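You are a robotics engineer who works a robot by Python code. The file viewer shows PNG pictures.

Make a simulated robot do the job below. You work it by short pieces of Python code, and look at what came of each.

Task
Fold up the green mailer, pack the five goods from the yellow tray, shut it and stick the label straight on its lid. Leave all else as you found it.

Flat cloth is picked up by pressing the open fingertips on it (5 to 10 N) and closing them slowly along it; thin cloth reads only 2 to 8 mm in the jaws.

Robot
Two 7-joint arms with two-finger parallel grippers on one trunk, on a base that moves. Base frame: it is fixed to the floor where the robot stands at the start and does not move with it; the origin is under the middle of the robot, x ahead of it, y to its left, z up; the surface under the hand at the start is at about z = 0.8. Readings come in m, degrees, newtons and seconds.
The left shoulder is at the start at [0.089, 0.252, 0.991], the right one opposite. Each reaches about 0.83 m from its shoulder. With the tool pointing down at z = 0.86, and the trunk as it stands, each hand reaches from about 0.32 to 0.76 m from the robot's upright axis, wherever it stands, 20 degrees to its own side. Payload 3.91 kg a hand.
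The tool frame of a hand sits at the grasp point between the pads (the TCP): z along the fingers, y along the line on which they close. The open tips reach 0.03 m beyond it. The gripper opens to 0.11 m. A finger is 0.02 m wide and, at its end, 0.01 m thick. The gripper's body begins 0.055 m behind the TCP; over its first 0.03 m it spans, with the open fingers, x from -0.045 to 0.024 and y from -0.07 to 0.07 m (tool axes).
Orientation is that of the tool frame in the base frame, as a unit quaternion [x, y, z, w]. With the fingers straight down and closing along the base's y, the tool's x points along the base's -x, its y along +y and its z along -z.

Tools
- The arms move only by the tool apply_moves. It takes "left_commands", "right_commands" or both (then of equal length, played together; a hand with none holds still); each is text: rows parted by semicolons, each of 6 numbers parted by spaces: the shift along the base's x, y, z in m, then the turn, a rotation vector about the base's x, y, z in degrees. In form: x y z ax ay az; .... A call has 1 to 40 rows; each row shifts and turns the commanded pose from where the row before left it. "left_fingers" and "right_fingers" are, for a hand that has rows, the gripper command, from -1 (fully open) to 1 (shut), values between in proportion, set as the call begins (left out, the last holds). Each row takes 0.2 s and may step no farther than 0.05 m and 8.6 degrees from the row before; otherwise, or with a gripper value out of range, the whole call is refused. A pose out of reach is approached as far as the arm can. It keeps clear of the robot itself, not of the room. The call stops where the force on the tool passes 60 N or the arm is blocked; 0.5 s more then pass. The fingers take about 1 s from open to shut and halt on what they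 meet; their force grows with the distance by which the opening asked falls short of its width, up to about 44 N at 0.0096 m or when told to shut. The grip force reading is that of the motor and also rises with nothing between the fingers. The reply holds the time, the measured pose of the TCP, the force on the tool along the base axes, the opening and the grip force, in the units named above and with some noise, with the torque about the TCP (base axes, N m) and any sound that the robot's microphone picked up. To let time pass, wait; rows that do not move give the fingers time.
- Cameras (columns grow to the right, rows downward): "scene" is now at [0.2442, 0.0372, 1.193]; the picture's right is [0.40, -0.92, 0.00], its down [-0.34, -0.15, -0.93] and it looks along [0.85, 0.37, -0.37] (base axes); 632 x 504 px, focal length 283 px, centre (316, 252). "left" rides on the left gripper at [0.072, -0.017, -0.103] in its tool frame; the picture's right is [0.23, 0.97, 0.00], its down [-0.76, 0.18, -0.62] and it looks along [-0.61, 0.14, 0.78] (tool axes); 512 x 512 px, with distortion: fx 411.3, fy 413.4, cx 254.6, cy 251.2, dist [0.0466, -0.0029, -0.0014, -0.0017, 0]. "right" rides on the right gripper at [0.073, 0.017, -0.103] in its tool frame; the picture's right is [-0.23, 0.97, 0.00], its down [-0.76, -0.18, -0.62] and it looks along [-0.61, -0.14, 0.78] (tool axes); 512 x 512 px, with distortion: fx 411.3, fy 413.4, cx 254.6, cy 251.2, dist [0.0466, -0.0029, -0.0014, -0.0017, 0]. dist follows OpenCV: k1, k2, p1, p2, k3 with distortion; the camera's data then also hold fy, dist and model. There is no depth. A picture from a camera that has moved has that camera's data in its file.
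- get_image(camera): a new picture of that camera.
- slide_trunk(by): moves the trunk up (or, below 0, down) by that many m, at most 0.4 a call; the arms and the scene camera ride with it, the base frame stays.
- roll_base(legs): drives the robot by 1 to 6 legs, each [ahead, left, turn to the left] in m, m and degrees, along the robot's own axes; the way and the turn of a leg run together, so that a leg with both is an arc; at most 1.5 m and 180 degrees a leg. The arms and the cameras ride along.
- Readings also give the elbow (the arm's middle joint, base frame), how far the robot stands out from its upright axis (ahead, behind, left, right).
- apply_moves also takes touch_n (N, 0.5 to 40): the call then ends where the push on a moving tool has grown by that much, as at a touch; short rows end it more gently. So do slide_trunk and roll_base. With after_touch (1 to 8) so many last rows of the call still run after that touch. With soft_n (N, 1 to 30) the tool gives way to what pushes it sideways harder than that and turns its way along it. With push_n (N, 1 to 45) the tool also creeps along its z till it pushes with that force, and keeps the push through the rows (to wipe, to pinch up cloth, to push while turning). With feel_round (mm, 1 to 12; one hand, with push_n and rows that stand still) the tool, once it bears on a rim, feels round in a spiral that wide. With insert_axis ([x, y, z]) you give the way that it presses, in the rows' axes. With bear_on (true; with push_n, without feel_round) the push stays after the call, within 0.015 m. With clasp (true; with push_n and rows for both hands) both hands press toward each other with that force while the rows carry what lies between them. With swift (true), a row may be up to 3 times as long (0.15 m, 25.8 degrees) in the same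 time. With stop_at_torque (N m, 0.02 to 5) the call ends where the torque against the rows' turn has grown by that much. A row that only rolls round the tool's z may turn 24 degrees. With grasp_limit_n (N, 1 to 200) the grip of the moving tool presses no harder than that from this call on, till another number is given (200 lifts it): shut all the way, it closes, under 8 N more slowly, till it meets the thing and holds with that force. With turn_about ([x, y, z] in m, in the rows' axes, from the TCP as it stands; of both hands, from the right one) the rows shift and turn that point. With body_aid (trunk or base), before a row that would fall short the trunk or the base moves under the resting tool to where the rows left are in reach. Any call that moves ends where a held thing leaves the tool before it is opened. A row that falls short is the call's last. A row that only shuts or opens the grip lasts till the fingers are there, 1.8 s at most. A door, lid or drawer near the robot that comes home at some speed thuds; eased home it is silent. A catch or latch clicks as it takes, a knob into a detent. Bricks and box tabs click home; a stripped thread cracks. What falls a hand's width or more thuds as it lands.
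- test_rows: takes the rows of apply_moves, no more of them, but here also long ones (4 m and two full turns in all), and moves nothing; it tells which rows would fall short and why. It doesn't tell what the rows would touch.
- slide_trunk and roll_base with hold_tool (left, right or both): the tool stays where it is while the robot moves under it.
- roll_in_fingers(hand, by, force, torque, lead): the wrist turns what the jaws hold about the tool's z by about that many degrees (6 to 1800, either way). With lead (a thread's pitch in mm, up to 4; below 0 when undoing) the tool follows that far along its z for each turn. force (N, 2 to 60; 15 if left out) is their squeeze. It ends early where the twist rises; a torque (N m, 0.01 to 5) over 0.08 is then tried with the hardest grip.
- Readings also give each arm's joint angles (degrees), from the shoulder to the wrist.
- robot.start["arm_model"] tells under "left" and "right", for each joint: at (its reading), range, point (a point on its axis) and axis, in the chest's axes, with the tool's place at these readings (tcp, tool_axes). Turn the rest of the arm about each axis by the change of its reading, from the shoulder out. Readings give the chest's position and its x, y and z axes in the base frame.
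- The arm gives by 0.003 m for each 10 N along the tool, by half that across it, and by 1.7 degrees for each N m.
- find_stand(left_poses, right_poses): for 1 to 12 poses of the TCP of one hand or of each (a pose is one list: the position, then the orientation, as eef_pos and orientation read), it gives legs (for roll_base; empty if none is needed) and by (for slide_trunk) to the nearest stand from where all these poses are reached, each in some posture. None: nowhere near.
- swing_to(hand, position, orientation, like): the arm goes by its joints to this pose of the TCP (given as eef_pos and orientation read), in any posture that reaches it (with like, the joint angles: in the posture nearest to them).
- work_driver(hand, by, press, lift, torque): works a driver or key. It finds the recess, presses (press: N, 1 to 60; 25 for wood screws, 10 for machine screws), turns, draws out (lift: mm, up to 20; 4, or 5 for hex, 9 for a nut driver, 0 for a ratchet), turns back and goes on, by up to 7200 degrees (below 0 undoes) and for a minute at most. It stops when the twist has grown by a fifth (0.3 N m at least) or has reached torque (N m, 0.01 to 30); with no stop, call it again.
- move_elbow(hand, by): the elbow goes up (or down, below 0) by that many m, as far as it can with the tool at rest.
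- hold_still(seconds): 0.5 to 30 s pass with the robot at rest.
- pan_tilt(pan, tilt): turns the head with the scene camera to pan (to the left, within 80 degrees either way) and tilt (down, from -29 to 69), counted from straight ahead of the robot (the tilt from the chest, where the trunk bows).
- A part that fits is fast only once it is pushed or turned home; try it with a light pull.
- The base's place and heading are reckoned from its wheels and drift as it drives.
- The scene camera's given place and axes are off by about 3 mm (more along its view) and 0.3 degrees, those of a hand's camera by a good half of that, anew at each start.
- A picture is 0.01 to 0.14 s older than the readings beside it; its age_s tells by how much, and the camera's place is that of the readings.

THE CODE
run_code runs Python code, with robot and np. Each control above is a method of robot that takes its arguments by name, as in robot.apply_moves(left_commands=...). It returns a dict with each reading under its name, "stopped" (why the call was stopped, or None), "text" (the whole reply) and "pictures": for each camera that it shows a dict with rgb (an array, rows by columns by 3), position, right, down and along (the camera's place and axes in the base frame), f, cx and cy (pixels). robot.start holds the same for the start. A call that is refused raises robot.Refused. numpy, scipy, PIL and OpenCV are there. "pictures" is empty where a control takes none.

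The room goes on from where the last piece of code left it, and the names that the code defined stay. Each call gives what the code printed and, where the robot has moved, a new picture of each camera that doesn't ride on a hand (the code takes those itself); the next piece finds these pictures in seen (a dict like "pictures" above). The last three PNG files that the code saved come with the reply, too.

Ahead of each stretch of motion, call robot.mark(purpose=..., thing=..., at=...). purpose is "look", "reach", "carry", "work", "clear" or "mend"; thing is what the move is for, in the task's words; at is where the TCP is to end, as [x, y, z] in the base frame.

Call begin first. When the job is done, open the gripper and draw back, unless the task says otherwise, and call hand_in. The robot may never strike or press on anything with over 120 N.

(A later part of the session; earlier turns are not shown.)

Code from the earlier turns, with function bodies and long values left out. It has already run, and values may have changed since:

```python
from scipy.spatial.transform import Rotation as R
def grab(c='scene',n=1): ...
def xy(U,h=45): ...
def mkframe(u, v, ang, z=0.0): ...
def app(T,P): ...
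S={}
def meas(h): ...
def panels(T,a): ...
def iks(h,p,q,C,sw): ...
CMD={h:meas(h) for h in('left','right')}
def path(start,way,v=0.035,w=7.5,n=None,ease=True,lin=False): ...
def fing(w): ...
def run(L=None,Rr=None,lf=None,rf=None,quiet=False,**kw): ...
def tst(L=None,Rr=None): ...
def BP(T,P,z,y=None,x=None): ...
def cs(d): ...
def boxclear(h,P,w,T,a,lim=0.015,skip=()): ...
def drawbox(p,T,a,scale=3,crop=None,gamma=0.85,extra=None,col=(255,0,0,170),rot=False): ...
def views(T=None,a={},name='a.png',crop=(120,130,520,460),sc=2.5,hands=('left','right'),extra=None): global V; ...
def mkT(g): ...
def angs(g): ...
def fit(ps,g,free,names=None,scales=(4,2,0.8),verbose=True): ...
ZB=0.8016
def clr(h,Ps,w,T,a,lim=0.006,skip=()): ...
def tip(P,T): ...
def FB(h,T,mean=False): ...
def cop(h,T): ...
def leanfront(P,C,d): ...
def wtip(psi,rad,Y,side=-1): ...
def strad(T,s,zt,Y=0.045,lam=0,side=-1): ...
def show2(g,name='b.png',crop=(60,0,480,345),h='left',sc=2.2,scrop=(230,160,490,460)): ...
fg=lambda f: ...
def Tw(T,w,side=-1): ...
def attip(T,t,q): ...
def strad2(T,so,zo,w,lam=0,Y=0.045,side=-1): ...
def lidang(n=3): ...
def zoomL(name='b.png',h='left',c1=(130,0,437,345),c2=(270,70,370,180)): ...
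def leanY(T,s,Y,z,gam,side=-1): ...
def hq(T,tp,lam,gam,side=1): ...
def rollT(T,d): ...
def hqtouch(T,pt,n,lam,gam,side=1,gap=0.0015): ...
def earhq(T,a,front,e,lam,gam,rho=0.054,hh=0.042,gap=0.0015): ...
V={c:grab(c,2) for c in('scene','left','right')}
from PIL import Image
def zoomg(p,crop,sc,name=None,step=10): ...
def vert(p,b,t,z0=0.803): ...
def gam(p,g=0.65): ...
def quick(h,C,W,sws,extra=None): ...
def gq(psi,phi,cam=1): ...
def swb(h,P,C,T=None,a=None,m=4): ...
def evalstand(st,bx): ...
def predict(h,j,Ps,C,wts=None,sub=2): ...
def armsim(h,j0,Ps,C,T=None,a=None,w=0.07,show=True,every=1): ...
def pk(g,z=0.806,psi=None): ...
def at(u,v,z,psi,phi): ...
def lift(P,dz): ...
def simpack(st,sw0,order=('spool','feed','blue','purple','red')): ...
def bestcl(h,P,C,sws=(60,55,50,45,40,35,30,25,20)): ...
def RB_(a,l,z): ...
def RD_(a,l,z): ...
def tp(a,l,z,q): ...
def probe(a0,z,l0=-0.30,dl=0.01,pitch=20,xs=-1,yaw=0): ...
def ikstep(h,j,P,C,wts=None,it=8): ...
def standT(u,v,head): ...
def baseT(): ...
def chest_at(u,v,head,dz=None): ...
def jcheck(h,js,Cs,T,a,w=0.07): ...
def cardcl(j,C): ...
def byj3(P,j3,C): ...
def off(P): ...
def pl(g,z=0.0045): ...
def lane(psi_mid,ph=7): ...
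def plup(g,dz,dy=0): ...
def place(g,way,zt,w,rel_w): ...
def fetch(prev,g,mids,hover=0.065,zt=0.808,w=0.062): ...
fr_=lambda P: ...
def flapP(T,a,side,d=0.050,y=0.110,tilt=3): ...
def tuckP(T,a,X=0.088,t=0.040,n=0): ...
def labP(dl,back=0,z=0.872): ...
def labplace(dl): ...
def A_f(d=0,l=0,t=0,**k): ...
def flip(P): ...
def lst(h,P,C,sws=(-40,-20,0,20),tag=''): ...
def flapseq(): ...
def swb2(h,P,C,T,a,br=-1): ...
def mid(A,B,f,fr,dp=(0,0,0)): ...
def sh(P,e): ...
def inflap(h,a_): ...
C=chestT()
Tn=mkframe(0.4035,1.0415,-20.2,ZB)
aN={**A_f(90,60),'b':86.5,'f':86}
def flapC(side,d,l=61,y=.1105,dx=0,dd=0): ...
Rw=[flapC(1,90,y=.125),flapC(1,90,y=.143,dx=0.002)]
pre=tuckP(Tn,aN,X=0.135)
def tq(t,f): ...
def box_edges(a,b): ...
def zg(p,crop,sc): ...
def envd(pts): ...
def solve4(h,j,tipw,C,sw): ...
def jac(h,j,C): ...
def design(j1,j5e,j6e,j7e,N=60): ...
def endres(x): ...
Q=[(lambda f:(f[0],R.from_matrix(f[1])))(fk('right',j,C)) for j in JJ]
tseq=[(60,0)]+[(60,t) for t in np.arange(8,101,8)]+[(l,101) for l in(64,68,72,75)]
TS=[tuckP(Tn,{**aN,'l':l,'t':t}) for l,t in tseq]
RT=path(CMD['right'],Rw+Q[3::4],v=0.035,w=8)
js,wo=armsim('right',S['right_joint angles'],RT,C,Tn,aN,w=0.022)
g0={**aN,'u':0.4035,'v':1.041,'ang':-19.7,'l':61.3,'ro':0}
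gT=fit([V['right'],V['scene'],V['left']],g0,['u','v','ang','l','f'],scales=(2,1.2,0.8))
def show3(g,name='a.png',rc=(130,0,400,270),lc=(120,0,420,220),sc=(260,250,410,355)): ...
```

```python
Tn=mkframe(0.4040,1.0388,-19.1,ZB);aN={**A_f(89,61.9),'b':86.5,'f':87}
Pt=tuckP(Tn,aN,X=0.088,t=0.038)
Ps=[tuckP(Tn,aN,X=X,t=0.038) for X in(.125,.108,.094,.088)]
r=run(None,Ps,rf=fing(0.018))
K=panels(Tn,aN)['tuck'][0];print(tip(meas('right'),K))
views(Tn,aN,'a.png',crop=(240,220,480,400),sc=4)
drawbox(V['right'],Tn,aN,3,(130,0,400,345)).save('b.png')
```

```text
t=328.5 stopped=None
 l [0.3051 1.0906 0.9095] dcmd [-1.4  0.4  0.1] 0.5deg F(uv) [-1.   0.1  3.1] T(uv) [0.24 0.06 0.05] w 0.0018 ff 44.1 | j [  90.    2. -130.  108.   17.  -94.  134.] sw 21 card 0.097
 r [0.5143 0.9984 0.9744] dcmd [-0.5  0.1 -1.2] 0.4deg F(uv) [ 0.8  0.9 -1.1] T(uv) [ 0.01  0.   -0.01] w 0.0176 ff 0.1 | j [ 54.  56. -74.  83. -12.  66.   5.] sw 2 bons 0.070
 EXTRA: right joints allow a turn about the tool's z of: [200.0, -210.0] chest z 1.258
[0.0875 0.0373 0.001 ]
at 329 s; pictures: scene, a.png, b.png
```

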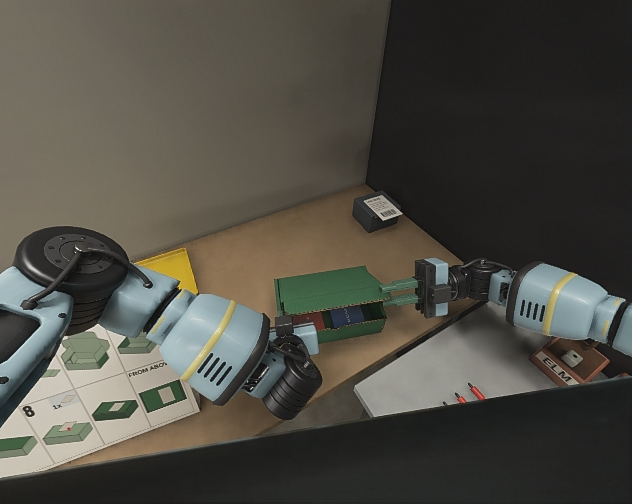

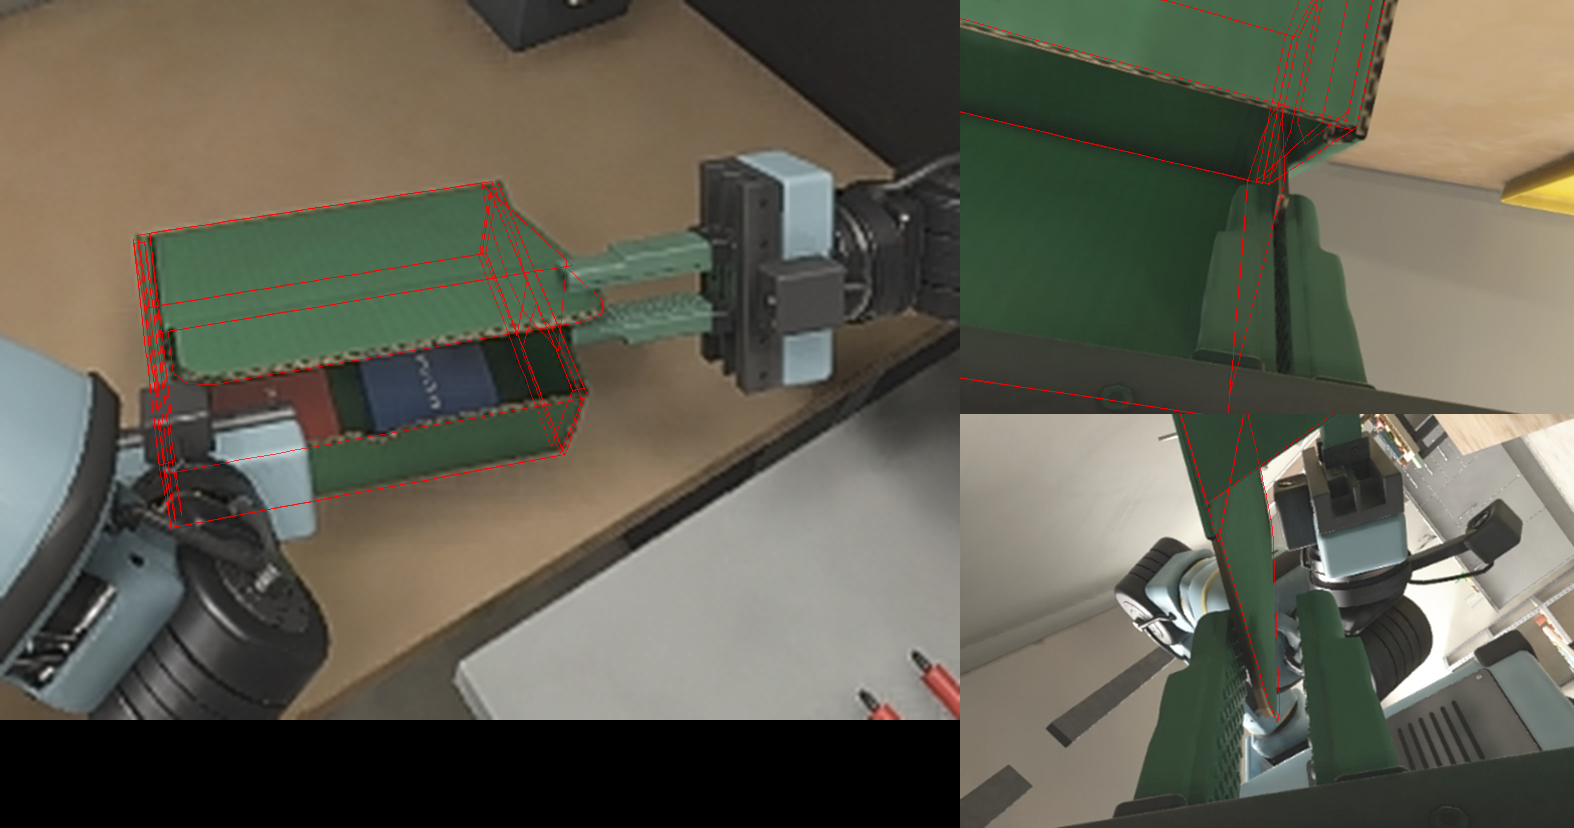

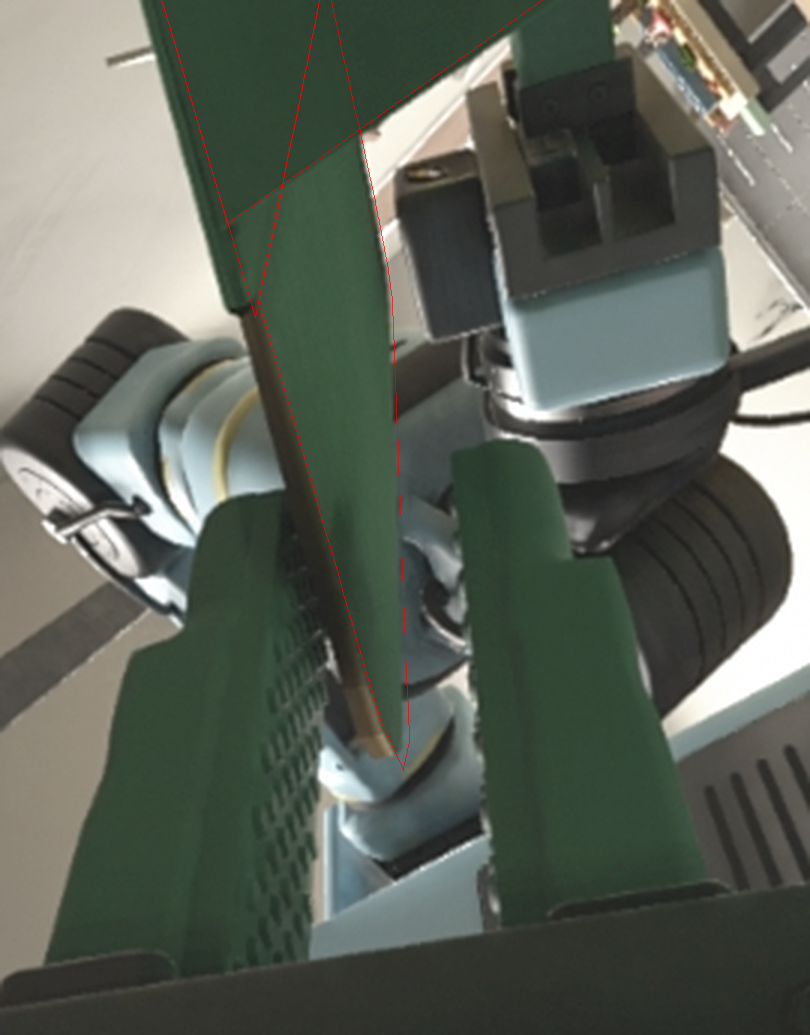

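```python
aN['l']=61.5;eT=xy([0,0,0.001])
def tk(l,t,tt=0.038,e=None): return sh(tuckP(Tn,{**aN,'l':l,'t':t},X=0.088,t=tt),eT if e is None else e)
r=run(None,[tk(61.5,0),tk(61.5,0)],rf=1)
K=panels(Tn,aN)['tuck'][0];print(tip(meas('right'),K))
wayL=[flapC(-1,90.5,y=.127),flapC(-1,90.5,y=.146,dx=-0.004),hq(Tn,(-0.150,0.002,0.125),0,52),hq(Tn,(-0.150,0.010,0.172),0,40),hq(Tn,(-0.10,0.028,0.195),0,28),hq(Tn,(-0.03,0.04,0.19),0,20)]
LW=path(CMD['left'],wayL,v=0.022,w=6);print(len(LW))
nh=7;tt=list(np.r_[4,np.arange(11,95,8.),97,99]);RW=[tk(61.5,0)]*nh+[tk(61.5,t) for t in tt]
LW=path(CMD['left'],wayL,v=0.03,w=8,n=len(RW))
for i,(P,Q_) in enumerate(zip(LW,RW)):
    a_={**aN,'t':0 if i<nh else tt[i-nh]};print(i,tip(P,Tn).round(3),a_['t'],boxclear('left',P,0.02,Tn,a_,0.014,('dL',)))
armsim('left',S['left_joint angles'],LW,C,w=0.02);armsim('right',S['right_joint angles'],RW,C,w=0.003);print(tst(LW,RW))
```

```text
t=329.0 stopped=None
 l [0.3053 1.0913 0.9105] dcmd [-1.2  1.2  1.1] 0.7deg F(uv) [ 0.4 -1.1  2.4] T(uv) [0.31 0.04 0.02] w 0.0018 ff 44.1 | j [  90.    2. -130.  108.   17.  -94.  134.] sw 21 card 0.096
 r [0.514  1.0002 0.9771] dcmd [-1.1  1.2 -0.6] 0.4deg F(uv) [0.4 2.5 2.3] T(uv) [ 0.08  0.01 -0.06] w 0.0018 ff 43.5 | j [ 54.  56. -74.  83. -12.  66.   6.] sw 2 bons 0.072
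 EXTRA: right joints allow a turn about the tool's z of: [200.0, -210.0] chest z 1.258
[ 0.0866  0.0375 -0.0007]
14
0 [-0.108  0.037  0.096] 0 ['body-tuck 3']
1 [-0.109  0.026  0.104] 0 ['body-tuck 3']
2 [-0.112  0.015  0.111] 0 ['body-tuck 11']
3 [-0.121  0.007  0.116] 0 []
4 [-0.137  0.003  0.12 ] 0 []
5 [-0.149  0.002  0.124] 0 []
6 [-0.151  0.003  0.132] 0 []
7 [-0.152  0.004  0.145] 4.0 []
8 [-0.152  0.007  0.159] 11.0 []
9 [-0.15   0.009  0.171] 19.0 []
10 [-0.146  0.013  0.178] 27.0 []
11 [-0.136  0.017  0.185] 35.0 []
12 [-0.123  0.021  0.191] 43.0 []
13 [-0.11   0.025  0.194] 51.0 []
14 [-0.097  0.029  0.195] 59.0 []
15 [-0.085  0.032  0.194] 67.0 []
16 [-0.072  0.034  0.194] 75.0 []
17 [-0.059  0.036  0.193] 83.0 []
18 [-0.045  0.038  0.192] 91.0 []
19 [-0.035  0.04   0.191] 97.0 []
20 [-0.03  0.04  0.19] 99.0 []
  n 21 end [ 102.    2. -103.   93.   72.  -79.   98.] sw 12 {'mar': '15@3'}
  n 21 end [ 42.  44. -54.  68. -27.  76. -89.] sw -14 {'Awood': '68@20', 'Agrey': '69@20', 'Apots': '67@19', 'Abons': '60@14', 'Hwood': '54@17', 'Hgrey': '67@15', 'mar': '39@20'}
every row is in reach
at 329 s; pictures: scene
```

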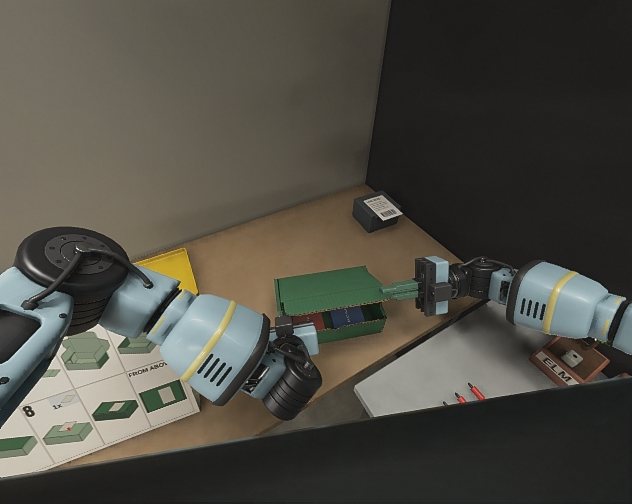

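```python
robot.mark(purpose='work',thing='fold the tuck flap of the green mailer down',at=[float(x) for x in RW[-1][0]])
r=run([CMD['left']],None,lf=fing(0.018),quiet=True);assert S['left_gripper_width']>0.014
LW0=path(CMD['left'],wayL[:3],v=0.03,w=8,n=5,ease=False);LW1=path(wayL[2],wayL[3:],v=0.03,w=8,n=len(tt))
LW=LW0+LW1;RW=[tk(61.5,0)]*5+[tk(61.5,t) for t in tt]
print([(i,x) for i,x in clr('left',LW[2:8],0.018,Tn,aN,0.008)])
r=run(LW,RW)
a1={**aN,'t':99};print(tip(meas('right'),panels(Tn,a1)['tuck'][0]),FB('right',Tn))
views(Tn,a1,'a.png',crop=(240,220,480,400),sc=4)
```

```text
[]
t=334.3 stopped=None
 l [0.3838 1.0776 1.0193] dcmd [-1.6  0.9 -0.5] 0.3deg F(uv) [ 0.5 -0.4 -0.6] T(uv) [0.06 0.04 0.01] w 0.0176 ff 0.1 | j [ 102.    2. -103.   93.   72.  -79.   98.] sw 11 card 0.160
 r [0.5195 1.0152 0.9222] dcmd [-1.3 -0.3 -0.4] 0.3deg F(uv) [ 0.4 -0.1  0. ] T(uv) [-0.23 -0.04 -0.04] w 0.0017 ff 43.8 | j [ 42.  44. -54.  68. -27.  76. -89.] sw -14 bons 0.066
 EXTRA: left joints allow a turn about the tool's z of: [270.0, -100.0] | right joints allow a turn about the tool's z of: [300.0, -90.0] chest z 1.258
[ 0.0869  0.0377 -0.0009] (array([0.4, 0. , 0. ]), array([-0.21, -0.11, -0.04]))
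at 334 s; pictures: scene, a.png
```

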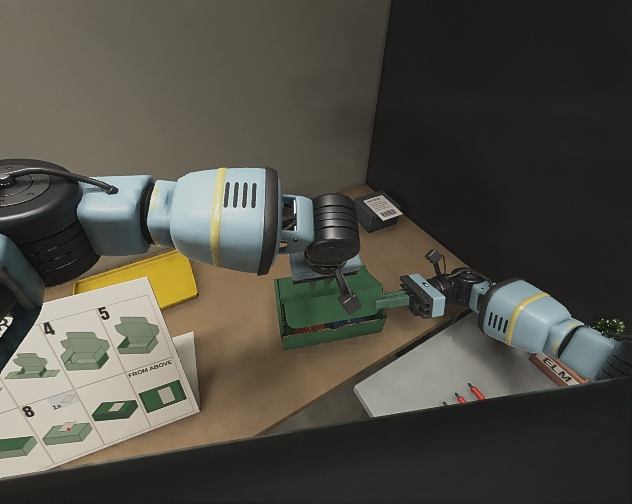

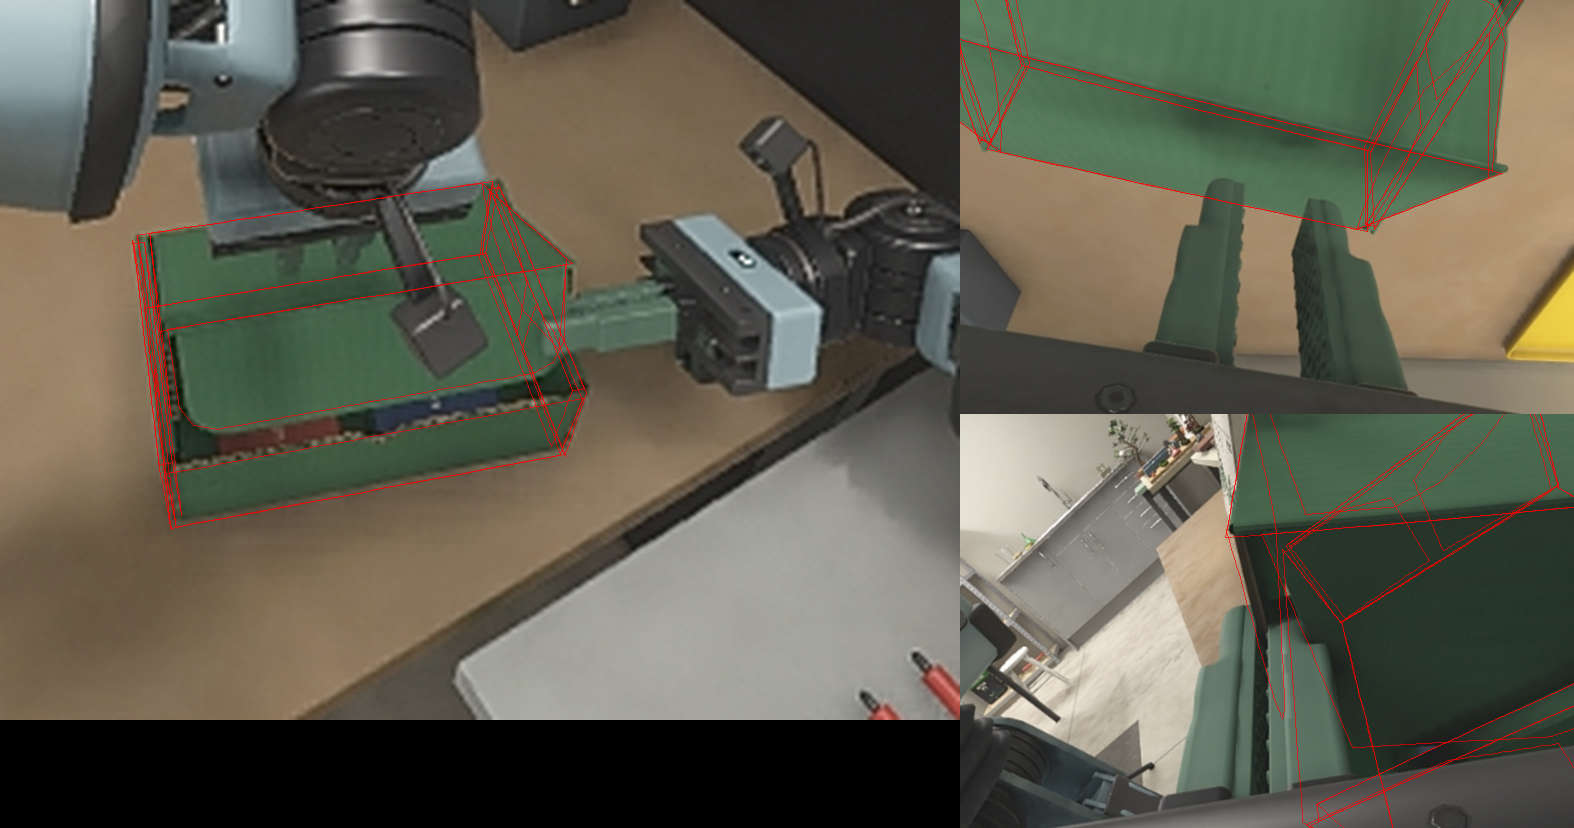

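```python
RW=[tk(l,99) for l in(63.5,66,68.5,70.8,72.6)]
LW=path(CMD['left'],[hq(Tn,(-0.012,0.042,0.160),0,17)],n=5,ease=False)
r=run(LW,RW,lf=1,touch_n=6)
a1={**aN,'t':99,'l':72.6};print(tip(meas('right'),panels(Tn,a1)['tuck'][0]),FB('right',Tn))
views(Tn,a1,'a.png',crop=(250,240,440,380),sc=5)
Image.fromarray(V['scene']['rgb']).crop((265,260,415,360)).resize((1350,900),Image.LANCZOS).save('b.png')
```

```text
t=336.3 stopped=None
 l [0.4023 1.0754 0.9893] dcmd [-1.3  1.3 -1. ] 0.2deg F(uv) [-0.3 -0.1 -0.3] T(uv) [ 0.05 -0.04  0.03] w 0.0000 ff 34.0 | j [  98.   -2. -104.   86.   73.  -77.   95.] sw 10 card 0.145
 r [0.5176 1.0088 0.8925] dcmd [-1.1 -0.7 -1.1] 0.5deg F(uv) [-0.1 -0.7  0.6] T(uv) [-0.16 -0.07 -0.14] w 0.0017 ff 43.8 | j [  39.   41.  -52.   64.  -30.   79. -102.] sw -16 wood 0.038
 EXTRA: left joints allow a turn about the tool's z of: [270.0, -80.0] | right joints allow a turn about the tool's z of: [310.0, -80.0] chest z 1.258
[ 0.0872  0.0383 -0.0009] (array([ 0.1, -0.7,  0.6]), array([-0.12, -0.12, -0.14]))
at 336 s; pictures: scene, a.png, b.png
```

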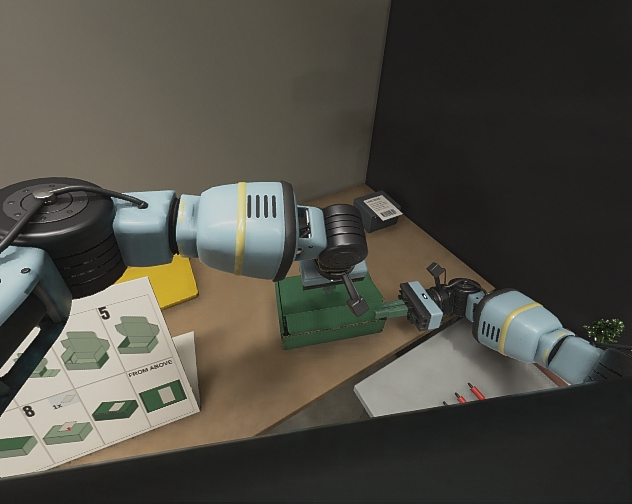

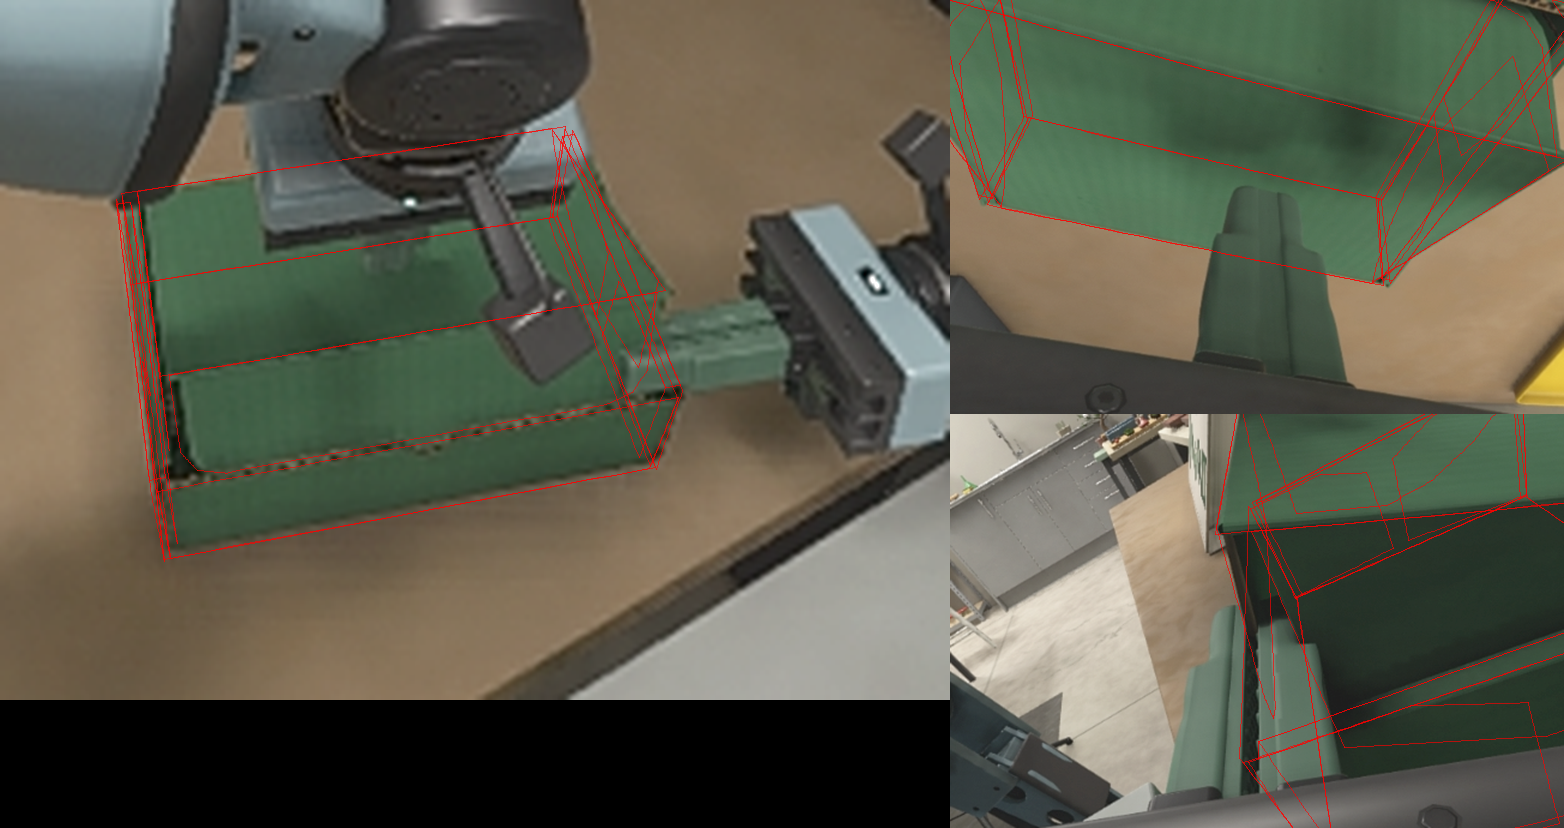

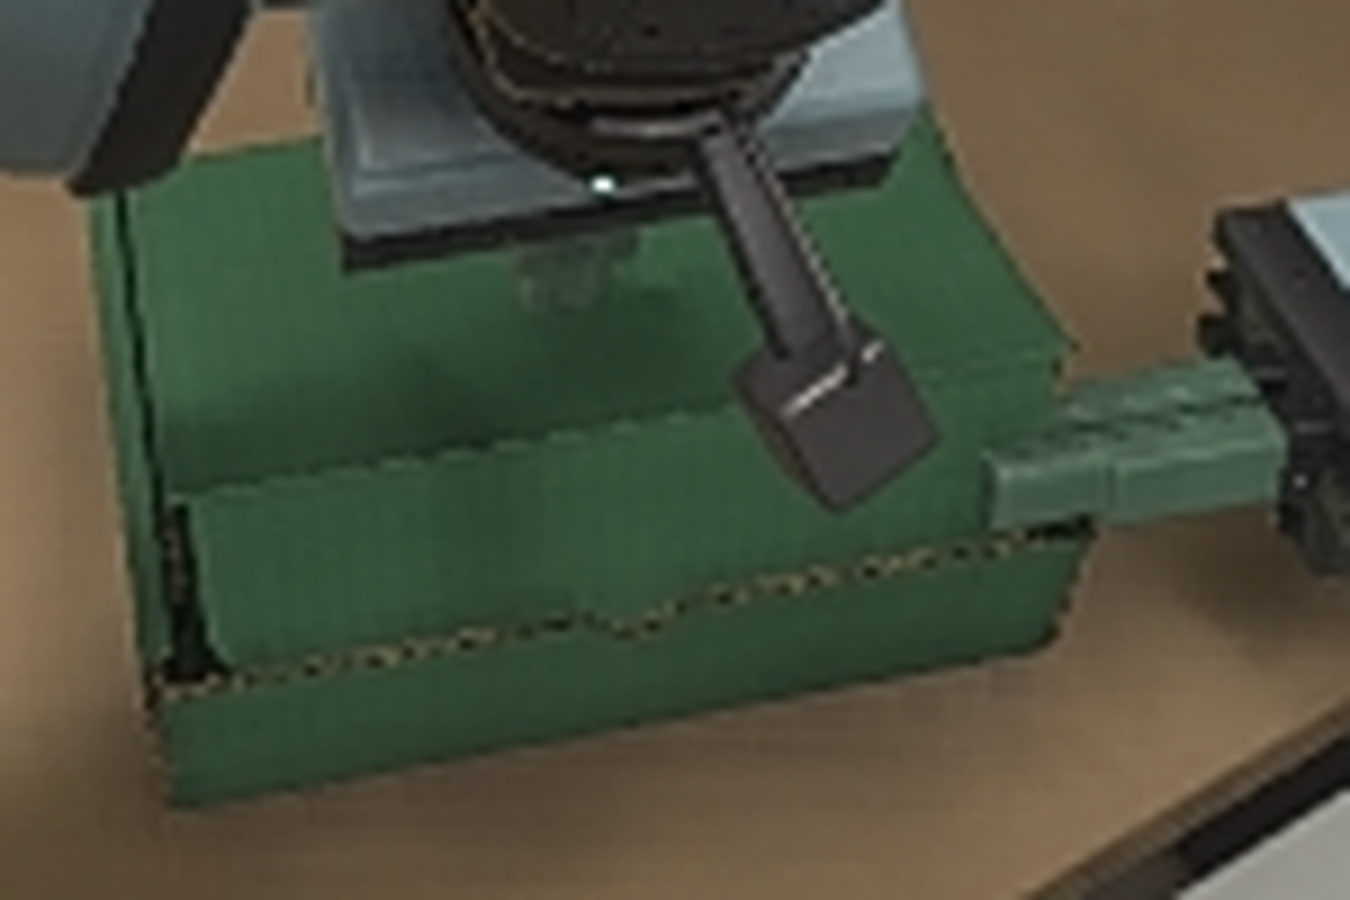

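```python
robot.mark(purpose='work',thing='press the lid of the green mailer shut',at=[float(x) for x in hq(Tn,(0,0.04,0.075),0,8)[0]])
LW=path(CMD['left'],[hq(Tn,(-0.002,0.045,0.134),0,9),hq(Tn,(0,0.045,0.1245),0,8)],n=5)
RW=[tk(72.7,t) for t in(98.5,97.5,96,95,94.5)]
r=run(LW,RW)
print(tip(meas('left'),Tn),FB('left',Tn),FB('right',Tn))
Image.fromarray(grab('scene',2)['rgb']).crop((265,260,415,360)).resize((1200,800),Image.LANCZOS).save('b.png')
```

```text
t=337.6 stopped=None
 l [0.418  1.0783 0.9562] dcmd [0.7 1.  0.4] 0.3deg F(uv) [1.1 0.2 0.7] T(uv) [ 0.06 -0.01 -0.02] w 0.0000 ff 33.5 | j [  93.   -5. -102.   73.   80.  -76.   85.] sw 6 card 0.125
 r [0.5186 1.0073 0.8937] dcmd [ 0.8  0.6 -0.3] 0.8deg F(uv) [0.4 0.4 0.9] T(uv) [ 0.4  -0.01 -0.11] w 0.0017 ff 44.1 | j [ 39.  41. -53.  64. -29.  78. -99.] sw -15 wood 0.039
 EXTRA: left joints allow a turn about the tool's z of: [250.0, -90.0] | right joints allow a turn about the tool's z of: [300.0, -80.0] chest z 1.258
[0.0002 0.0461 0.1249] (array([0.9, 0.5, 0.7]), array([ 0.06,  0.01, -0.02])) (array([0.2, 0.4, 0.9]), array([ 0.38,  0.12, -0.11]))
at 338 s; pictures: scene, b.png
```

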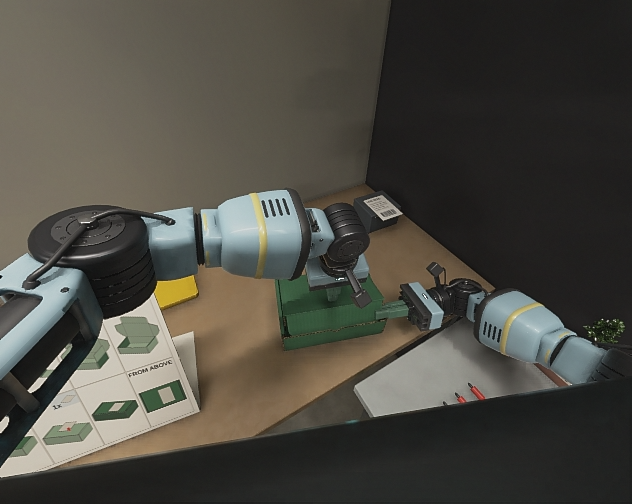

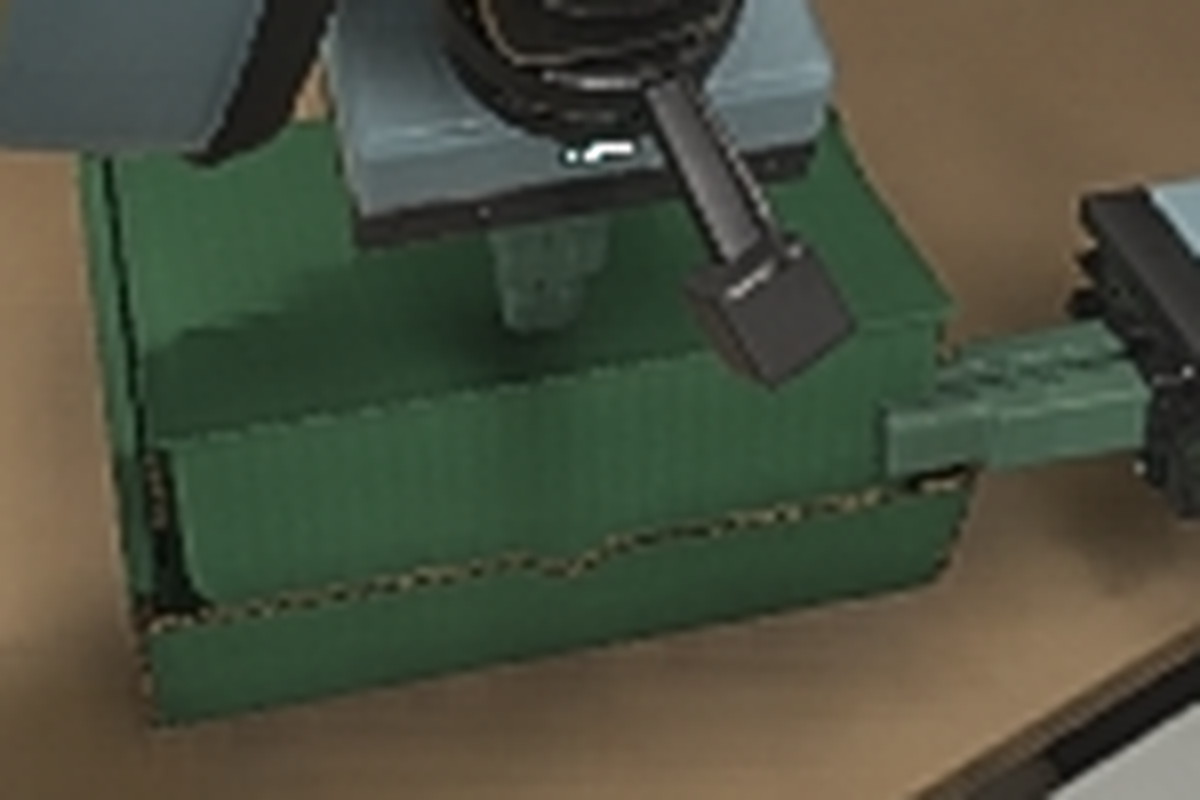

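```python
robot.mark(purpose='clear',thing='tuck flap of the green mailer',at=[float(x) for x in CMD['right'][0]+Tn[:3,0]*0.045])
Pr_=tk(72.7,96)
r=run(None,[Pr_],rf=fing(0.0072));assert S['right_gripper_width']>0.005
r=run(None,[(Pr_[0]+Tn[:3,0]*x+[0,0,z],Pr_[1]) for x,z in((.008,0),(.022,0.001),(.038,0.004),(.045,.007))])
print(tip(meas('left'),Tn),FB('left',Tn),FB('right',Tn))
views(Tn,{**aN,'t':96,'l':72.7},'a.png',crop=(250,240,440,380),sc=5)
```

```text
t=338.3 stopped=None
 l [0.4179 1.0785 0.9562] dcmd [0.5 1.1 0.4] 0.2deg F(uv) [-0.1  0.4 -0.2] T(uv) [ 0.   -0.01  0.01] w 0.0000 ff 33.9 | j [  93.   -5. -102.   74.   79.  -76.   85.] sw 6 card 0.125
 r [0.518  1.0069 0.8942] dcmd [-0.  -0.7  0.4] 0.1deg F(uv) [ 0.4  0.  -0.1] T(uv) [-0.01 -0.01 -0.01] w 0.0076 ff 0.0 | j [  39.   41.  -53.   64.  -30.   78. -100.] sw -16 wood 0.038
 EXTRA: right joints allow a turn about the tool's z of: [300.0, -80.0] chest z 1.258
t=339.5 stopped=None
 l [0.418  1.0783 0.9561] dcmd [0.6 0.9 0.3] 0.2deg F(uv) [-1.3 -0.1 -0.5] T(uv) [-0.01  0.01  0.01] w 0.0000 ff 33.4 | j [  93.   -5. -102.   74.   79.  -76.   85.] sw 6 card 0.125
 r [0.5618 0.9941 0.8995] dcmd [ 1.2  1.2 -1.3] 0.3deg F(uv) [ 0.5  0.8 -0.2] T(uv) [-0.01  0.01 -0.01] w 0.0076 ff 0.1 | j [  41.   44.  -54.   59.  -27.   85. -101.] sw -11 pots 0.038
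 EXTRA: right joints allow a turn about the tool's z of: [300.0, -80.0] chest z 1.257
[0.0002 0.0461 0.1248] (array([-1.2, -0.5, -0.5]), array([-0.01,  0.  ,  0.01])) (array([ 0.2,  0.9, -0.2]), array([-0.01,  0.  , -0.01]))
at 339 s; pictures: scene, a.png
```

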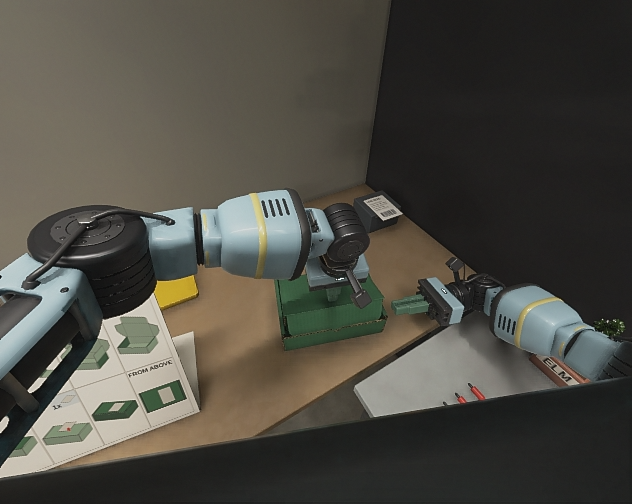

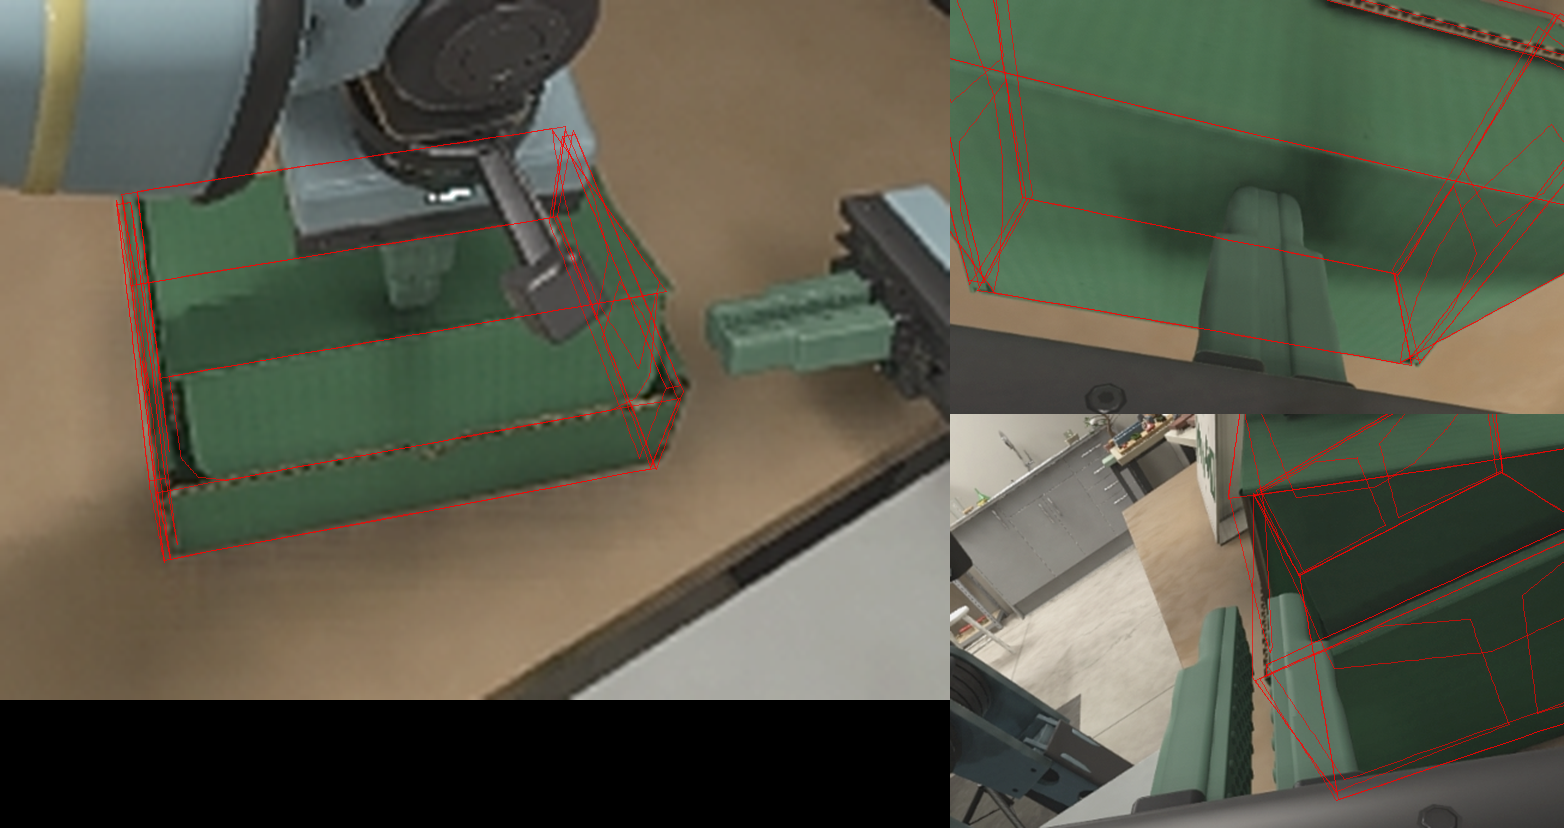

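```python
def lidpt(al,y=0.126): c,s=cs(al);return np.array([0,0.1625-y*c,0.0729+y*s+0.0016])
LW=[hq(Tn,lidpt(al)+[0,0,dz],0,gm) for al,dz,gm in((18,.004,7),(14,.003,6),(10,.002,5),(6,.001,4),(3,0,3),(0.5,0,2),(-1.6,0,2))]
robot.mark(purpose='work',thing='press the lid of the green mailer shut',at=[float(x) for x in LW[-1][0]])
r=run(LW,None,touch_n=20)
print(tip(meas('left'),Tn),FB('left',Tn))
views(Tn,{**aN,'t':86,'l':93.5},'a.png',crop=(250,240,440,380),sc=5)
Image.fromarray(V['scene']['rgb']).crop((265,260,415,360)).resize((1200,800),Image.LANCZOS).save('b.png')
```

```text
t=342.0 stopped=None
 l [0.4142 1.0719 0.9042] dcmd [-1.5 -0.4  1.6] 0.4deg F(uv) [ 0.1 -0.1  2.4] T(uv) [-0.01  0.01  0.04] w 0.0000 ff 34.3 | j [  87.   -6. -104.   66.   82.  -74.   79.] sw 4 card 0.106
 r [0.5616 0.9941 0.8994] dcmd [ 1.   1.2 -1.4] 0.3deg F(uv) [ 0.1 -0.1  0.6] T(uv) [-0.01  0.02 -0.01] w 0.0076 ff 0.1 | j [  41.   44.  -54.   59.  -27.   85. -101.] sw -11 pots 0.039
 EXTRA: left joints allow a turn about the tool's z of: [250.0, -90.0] chest z 1.257
[-0.0012  0.0358  0.0726] (array([ 0.2, -0.1,  2.4]), array([-0.02,  0.01,  0.04]))
at 342 s; pictures: scene, a.png, b.png
```

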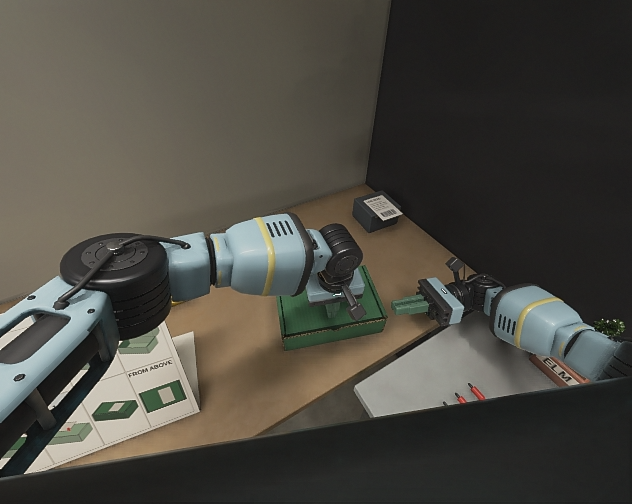

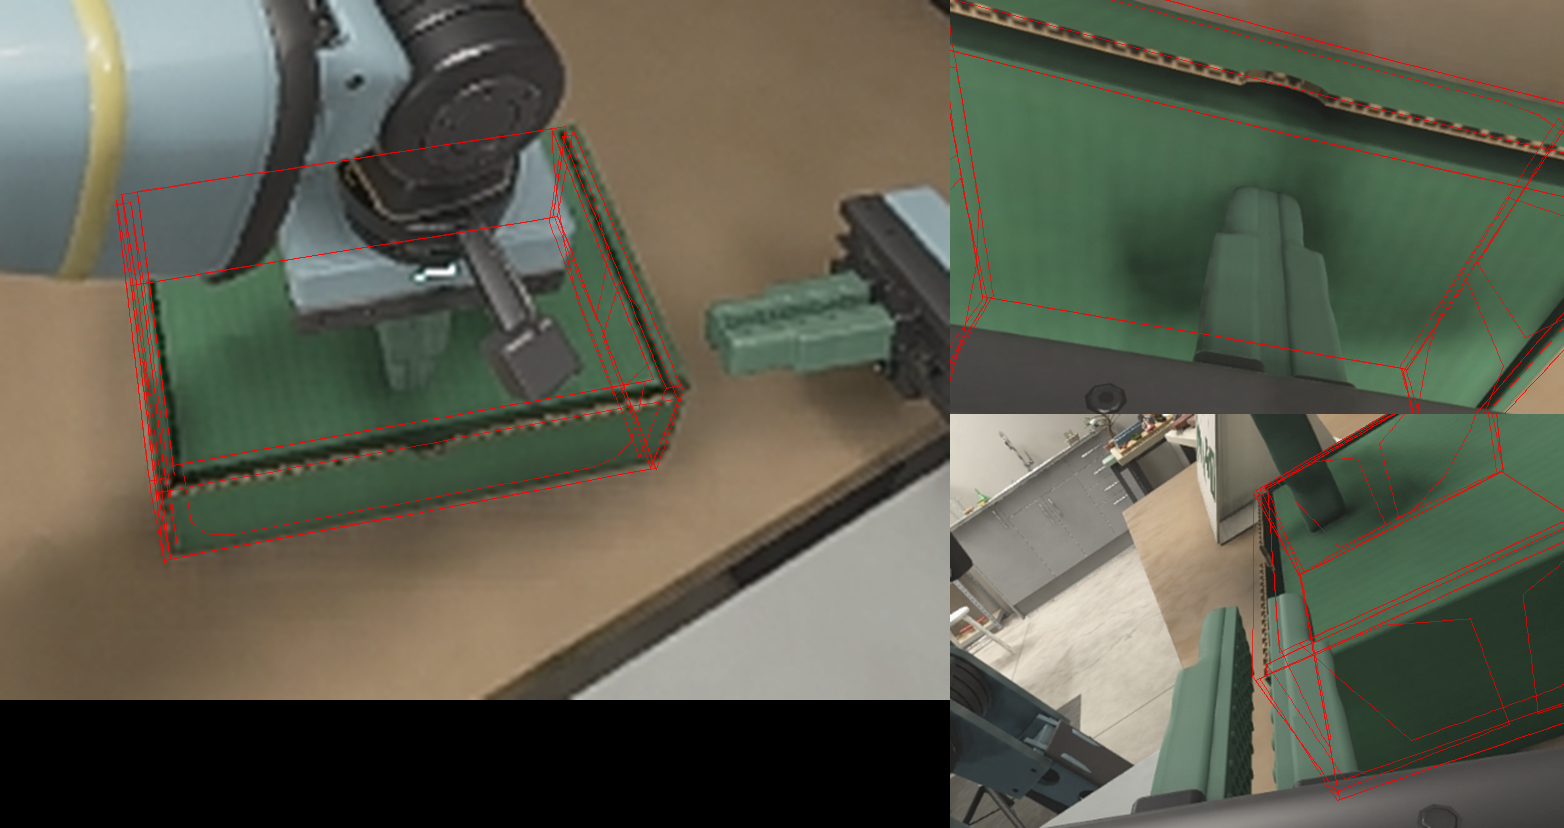

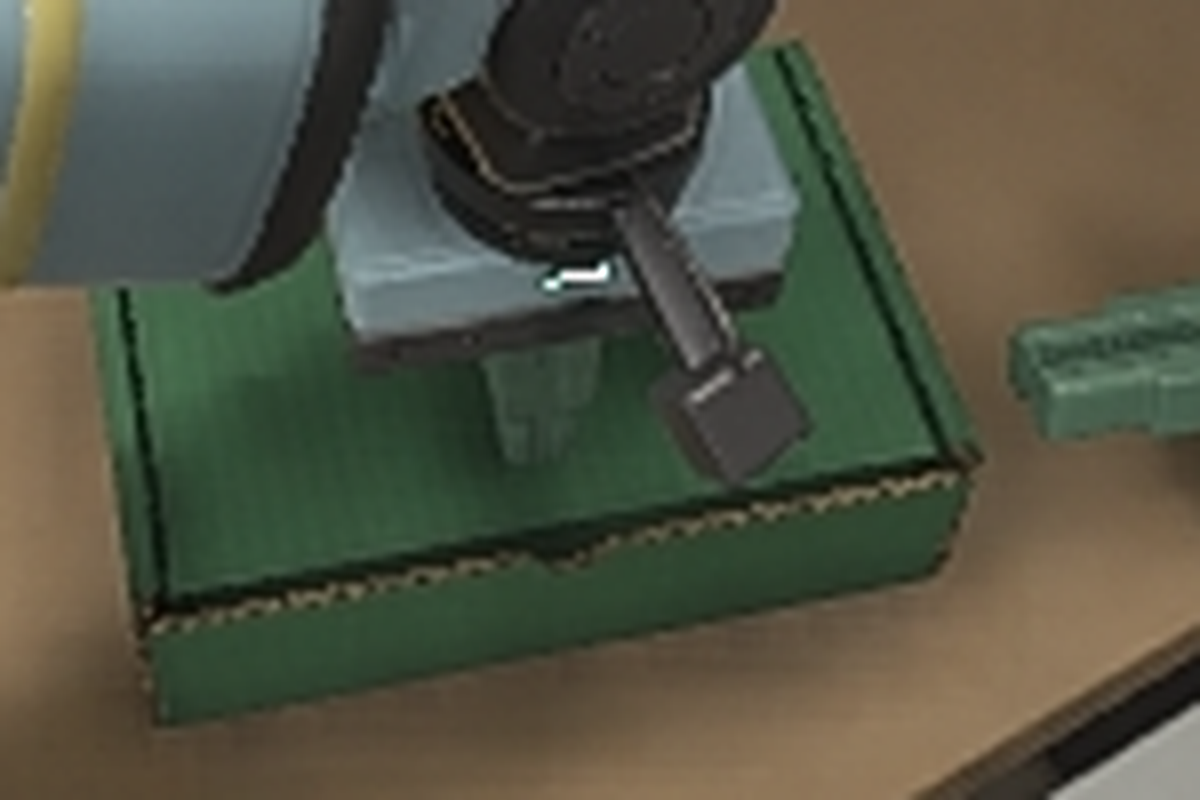

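```python
r=run([hq(Tn,(0.001,0.0365,0.069),0,2),hq(Tn,(0.001,0.0365,0.0665),0,2),hq(Tn,(0.001,0.0365,0.0665),0,2)],None,touch_n=10)
print(tip(meas('left'),Tn),FB('left',Tn))
def labplace(dl,pitch=10,z=0.088,Y=0.045,T=None):
    T=Tn if T is None else T
    Rm=R.from_euler('x',-pitch,degrees=True);f=np.array([*cs(90-dl),0]);x=Rm.apply([-f[1],f[0],0]);f=Rm.apply(f);return BP(T,np.array([0,Y,z])-0.03*f,f,x=x)
ASH={**aN,'t':86,'l':94}
for st in((0.166,0.70,22.8,0),(0.166,0.70,22.8,-0.05),(0.166,0.70,35,0),(0.166,0.66,35,0),(0.166,0.70,45,None),(0.15,0.68,45,0),(0.15,0.72,55,None),(0.10,0.68,55,0)):
    C2=chest_at(*st);print(st)
    for dl in(0,8,16): print('   label',dl,swb2('right',labP(dl),C2,Tn,ASH,1),swb2('right',labplace(dl),C2,Tn,ASH,1),' j4 pick',[int(j[3]) for j in iks('right',*labP(dl),C2,0)][:1])
    print('   left press',swb2('left',hq(Tn,(0,0.12,0.075),0,-10),C2,Tn,ASH),swb2('left',hq(Tn,(0,0.12,0.075),-25,0),C2,Tn,ASH))
```

```text
t=343.2 stopped=stopped in row 3 (left hand): the force on the tool changed by as much as was asked; the commanded pose now lies on the row's line, as far along as the tool got
 l [0.4151 1.0719 0.9027] dcmd [-1.4 -0.1  4.6] 0.2deg F(uv) [-0.6 -1.   0.3] T(uv) [0.01 0.02 0.02] w 0.0000 ff 34.1 | j [  86.   -7. -104.   66.   82.  -74.   79.] sw 4 card 0.105
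 r [0.5615 0.994  0.8996] dcmd [ 0.9  1.1 -1.2] 0.3deg F(uv) [-0.3  0.3 -0.7] T(uv) [-0.01  0.01 -0.01] w 0.0076 ff 0.1 | j [  41.   44.  -54.   59.  -27.   85. -101.] sw -11 pots 0.039
 EXTRA: left joints allow a turn about the tool's z of: [250.0, -90.0] | stopped in row 3 (left hand): the force on the tool changed by as much as was asked; the commanded pose now lies on the row's line, as far along as the tool got chest z 1.257
[-0.0002  0.036   0.0711] (array([-0.2, -1.1,  0.3]), array([-0.  ,  0.02,  0.02]))
(0.166, 0.7, 22.8, 0)
   label 0 777####|#|###33. kkk5555|5|5.....  j4 pick [35]
   label 8 w######|#|###33. kkk666.|.|......  j4 pick [44]
   label 16 ww#####|#|##333. kkk66..|.|......  j4 pick [49]
   left press ..22222|2|2222.. ccccccc|c|##333.
(0.166, 0.7, 22.8, -0.05)
   label 0 ..www##|#|##333. kkkkk66|6|......  j4 pick [55]
   label 8 k.www##|#|##333. kkkkk..|.|......  j4 pick [61]
   label 16 kkkww##|#|#553.. kkkk...|.|......  j4 pick [64]
   left press ...66c2|2|22222. ccccccc|c|c#333.
(0.166, 0.7, 35, 0)
   label 0 .ww7###|#|###33. kkk4666|.|......  j4 pick [57]
   label 8 .www###|#|###33. kkk66..|.|......  j4 pick [63]
   label 16 wwww###|#|###33. kkk....|.|......  j4 pick [66]
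   left press .......|.|...... .222222|2|2222..
(0.166, 0.66, 35, 0)
   label 0 w77####|#|###33. kkk#566|6|......  j4 pick [44]
   label 8 www####|#|###33. kkk666.|.|......  j4 pick [51]
   label 16 www####|#|###33. kkk6...|.|......  j4 pick [55]
   left press .......|.|...... ..22222|2|222...
(0.166, 0.7, 45, None)
   label 0 77#####|#|#####3 #####66|.|......  j4 pick [36]
   label 8 7######|#|####33 ###666.|.|......  j4 pick [45]
   label 16 #######|#|####33 #666...|.|......  j4 pick [50]
   left press .......|.|...... .......|.|......
(0.15, 0.68, 45, 0)
   label 0 .www###|#|####33 kk44466|.|......  j4 pick [58]
   label 8 .www###|#|####3. kkk66..|.|......  j4 pick [64]
   label 16 .www###|#|###33. kkk....|.|......  j4 pick [68]
   left press .......|.|...... .......|.|......
(0.15, 0.72, 55, None)
   label 0 7777###|#|###### ####66.|.|......  j4 pick [50]
   label 8 77#####|#|#####3 ##66...|.|......  j4 pick [57]
   label 16 7######|#|#####3 #66....|.|......  j4 pick [62]
   left press .......|.|...... .......|.|......
(0.1, 0.68, 55, 0)
   label 0 .w777##|#|###### 4444444|4|46....  j4 pick [50]
   label 8 .www###|#|#####3 4444446|.|......  j4 pick [58]
   label 16 .www###|#|#####3 k4466..|.|......  j4 pick [64]
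   left press .......|.|...... .......|.|......
at 343 s; pictures: scene
```

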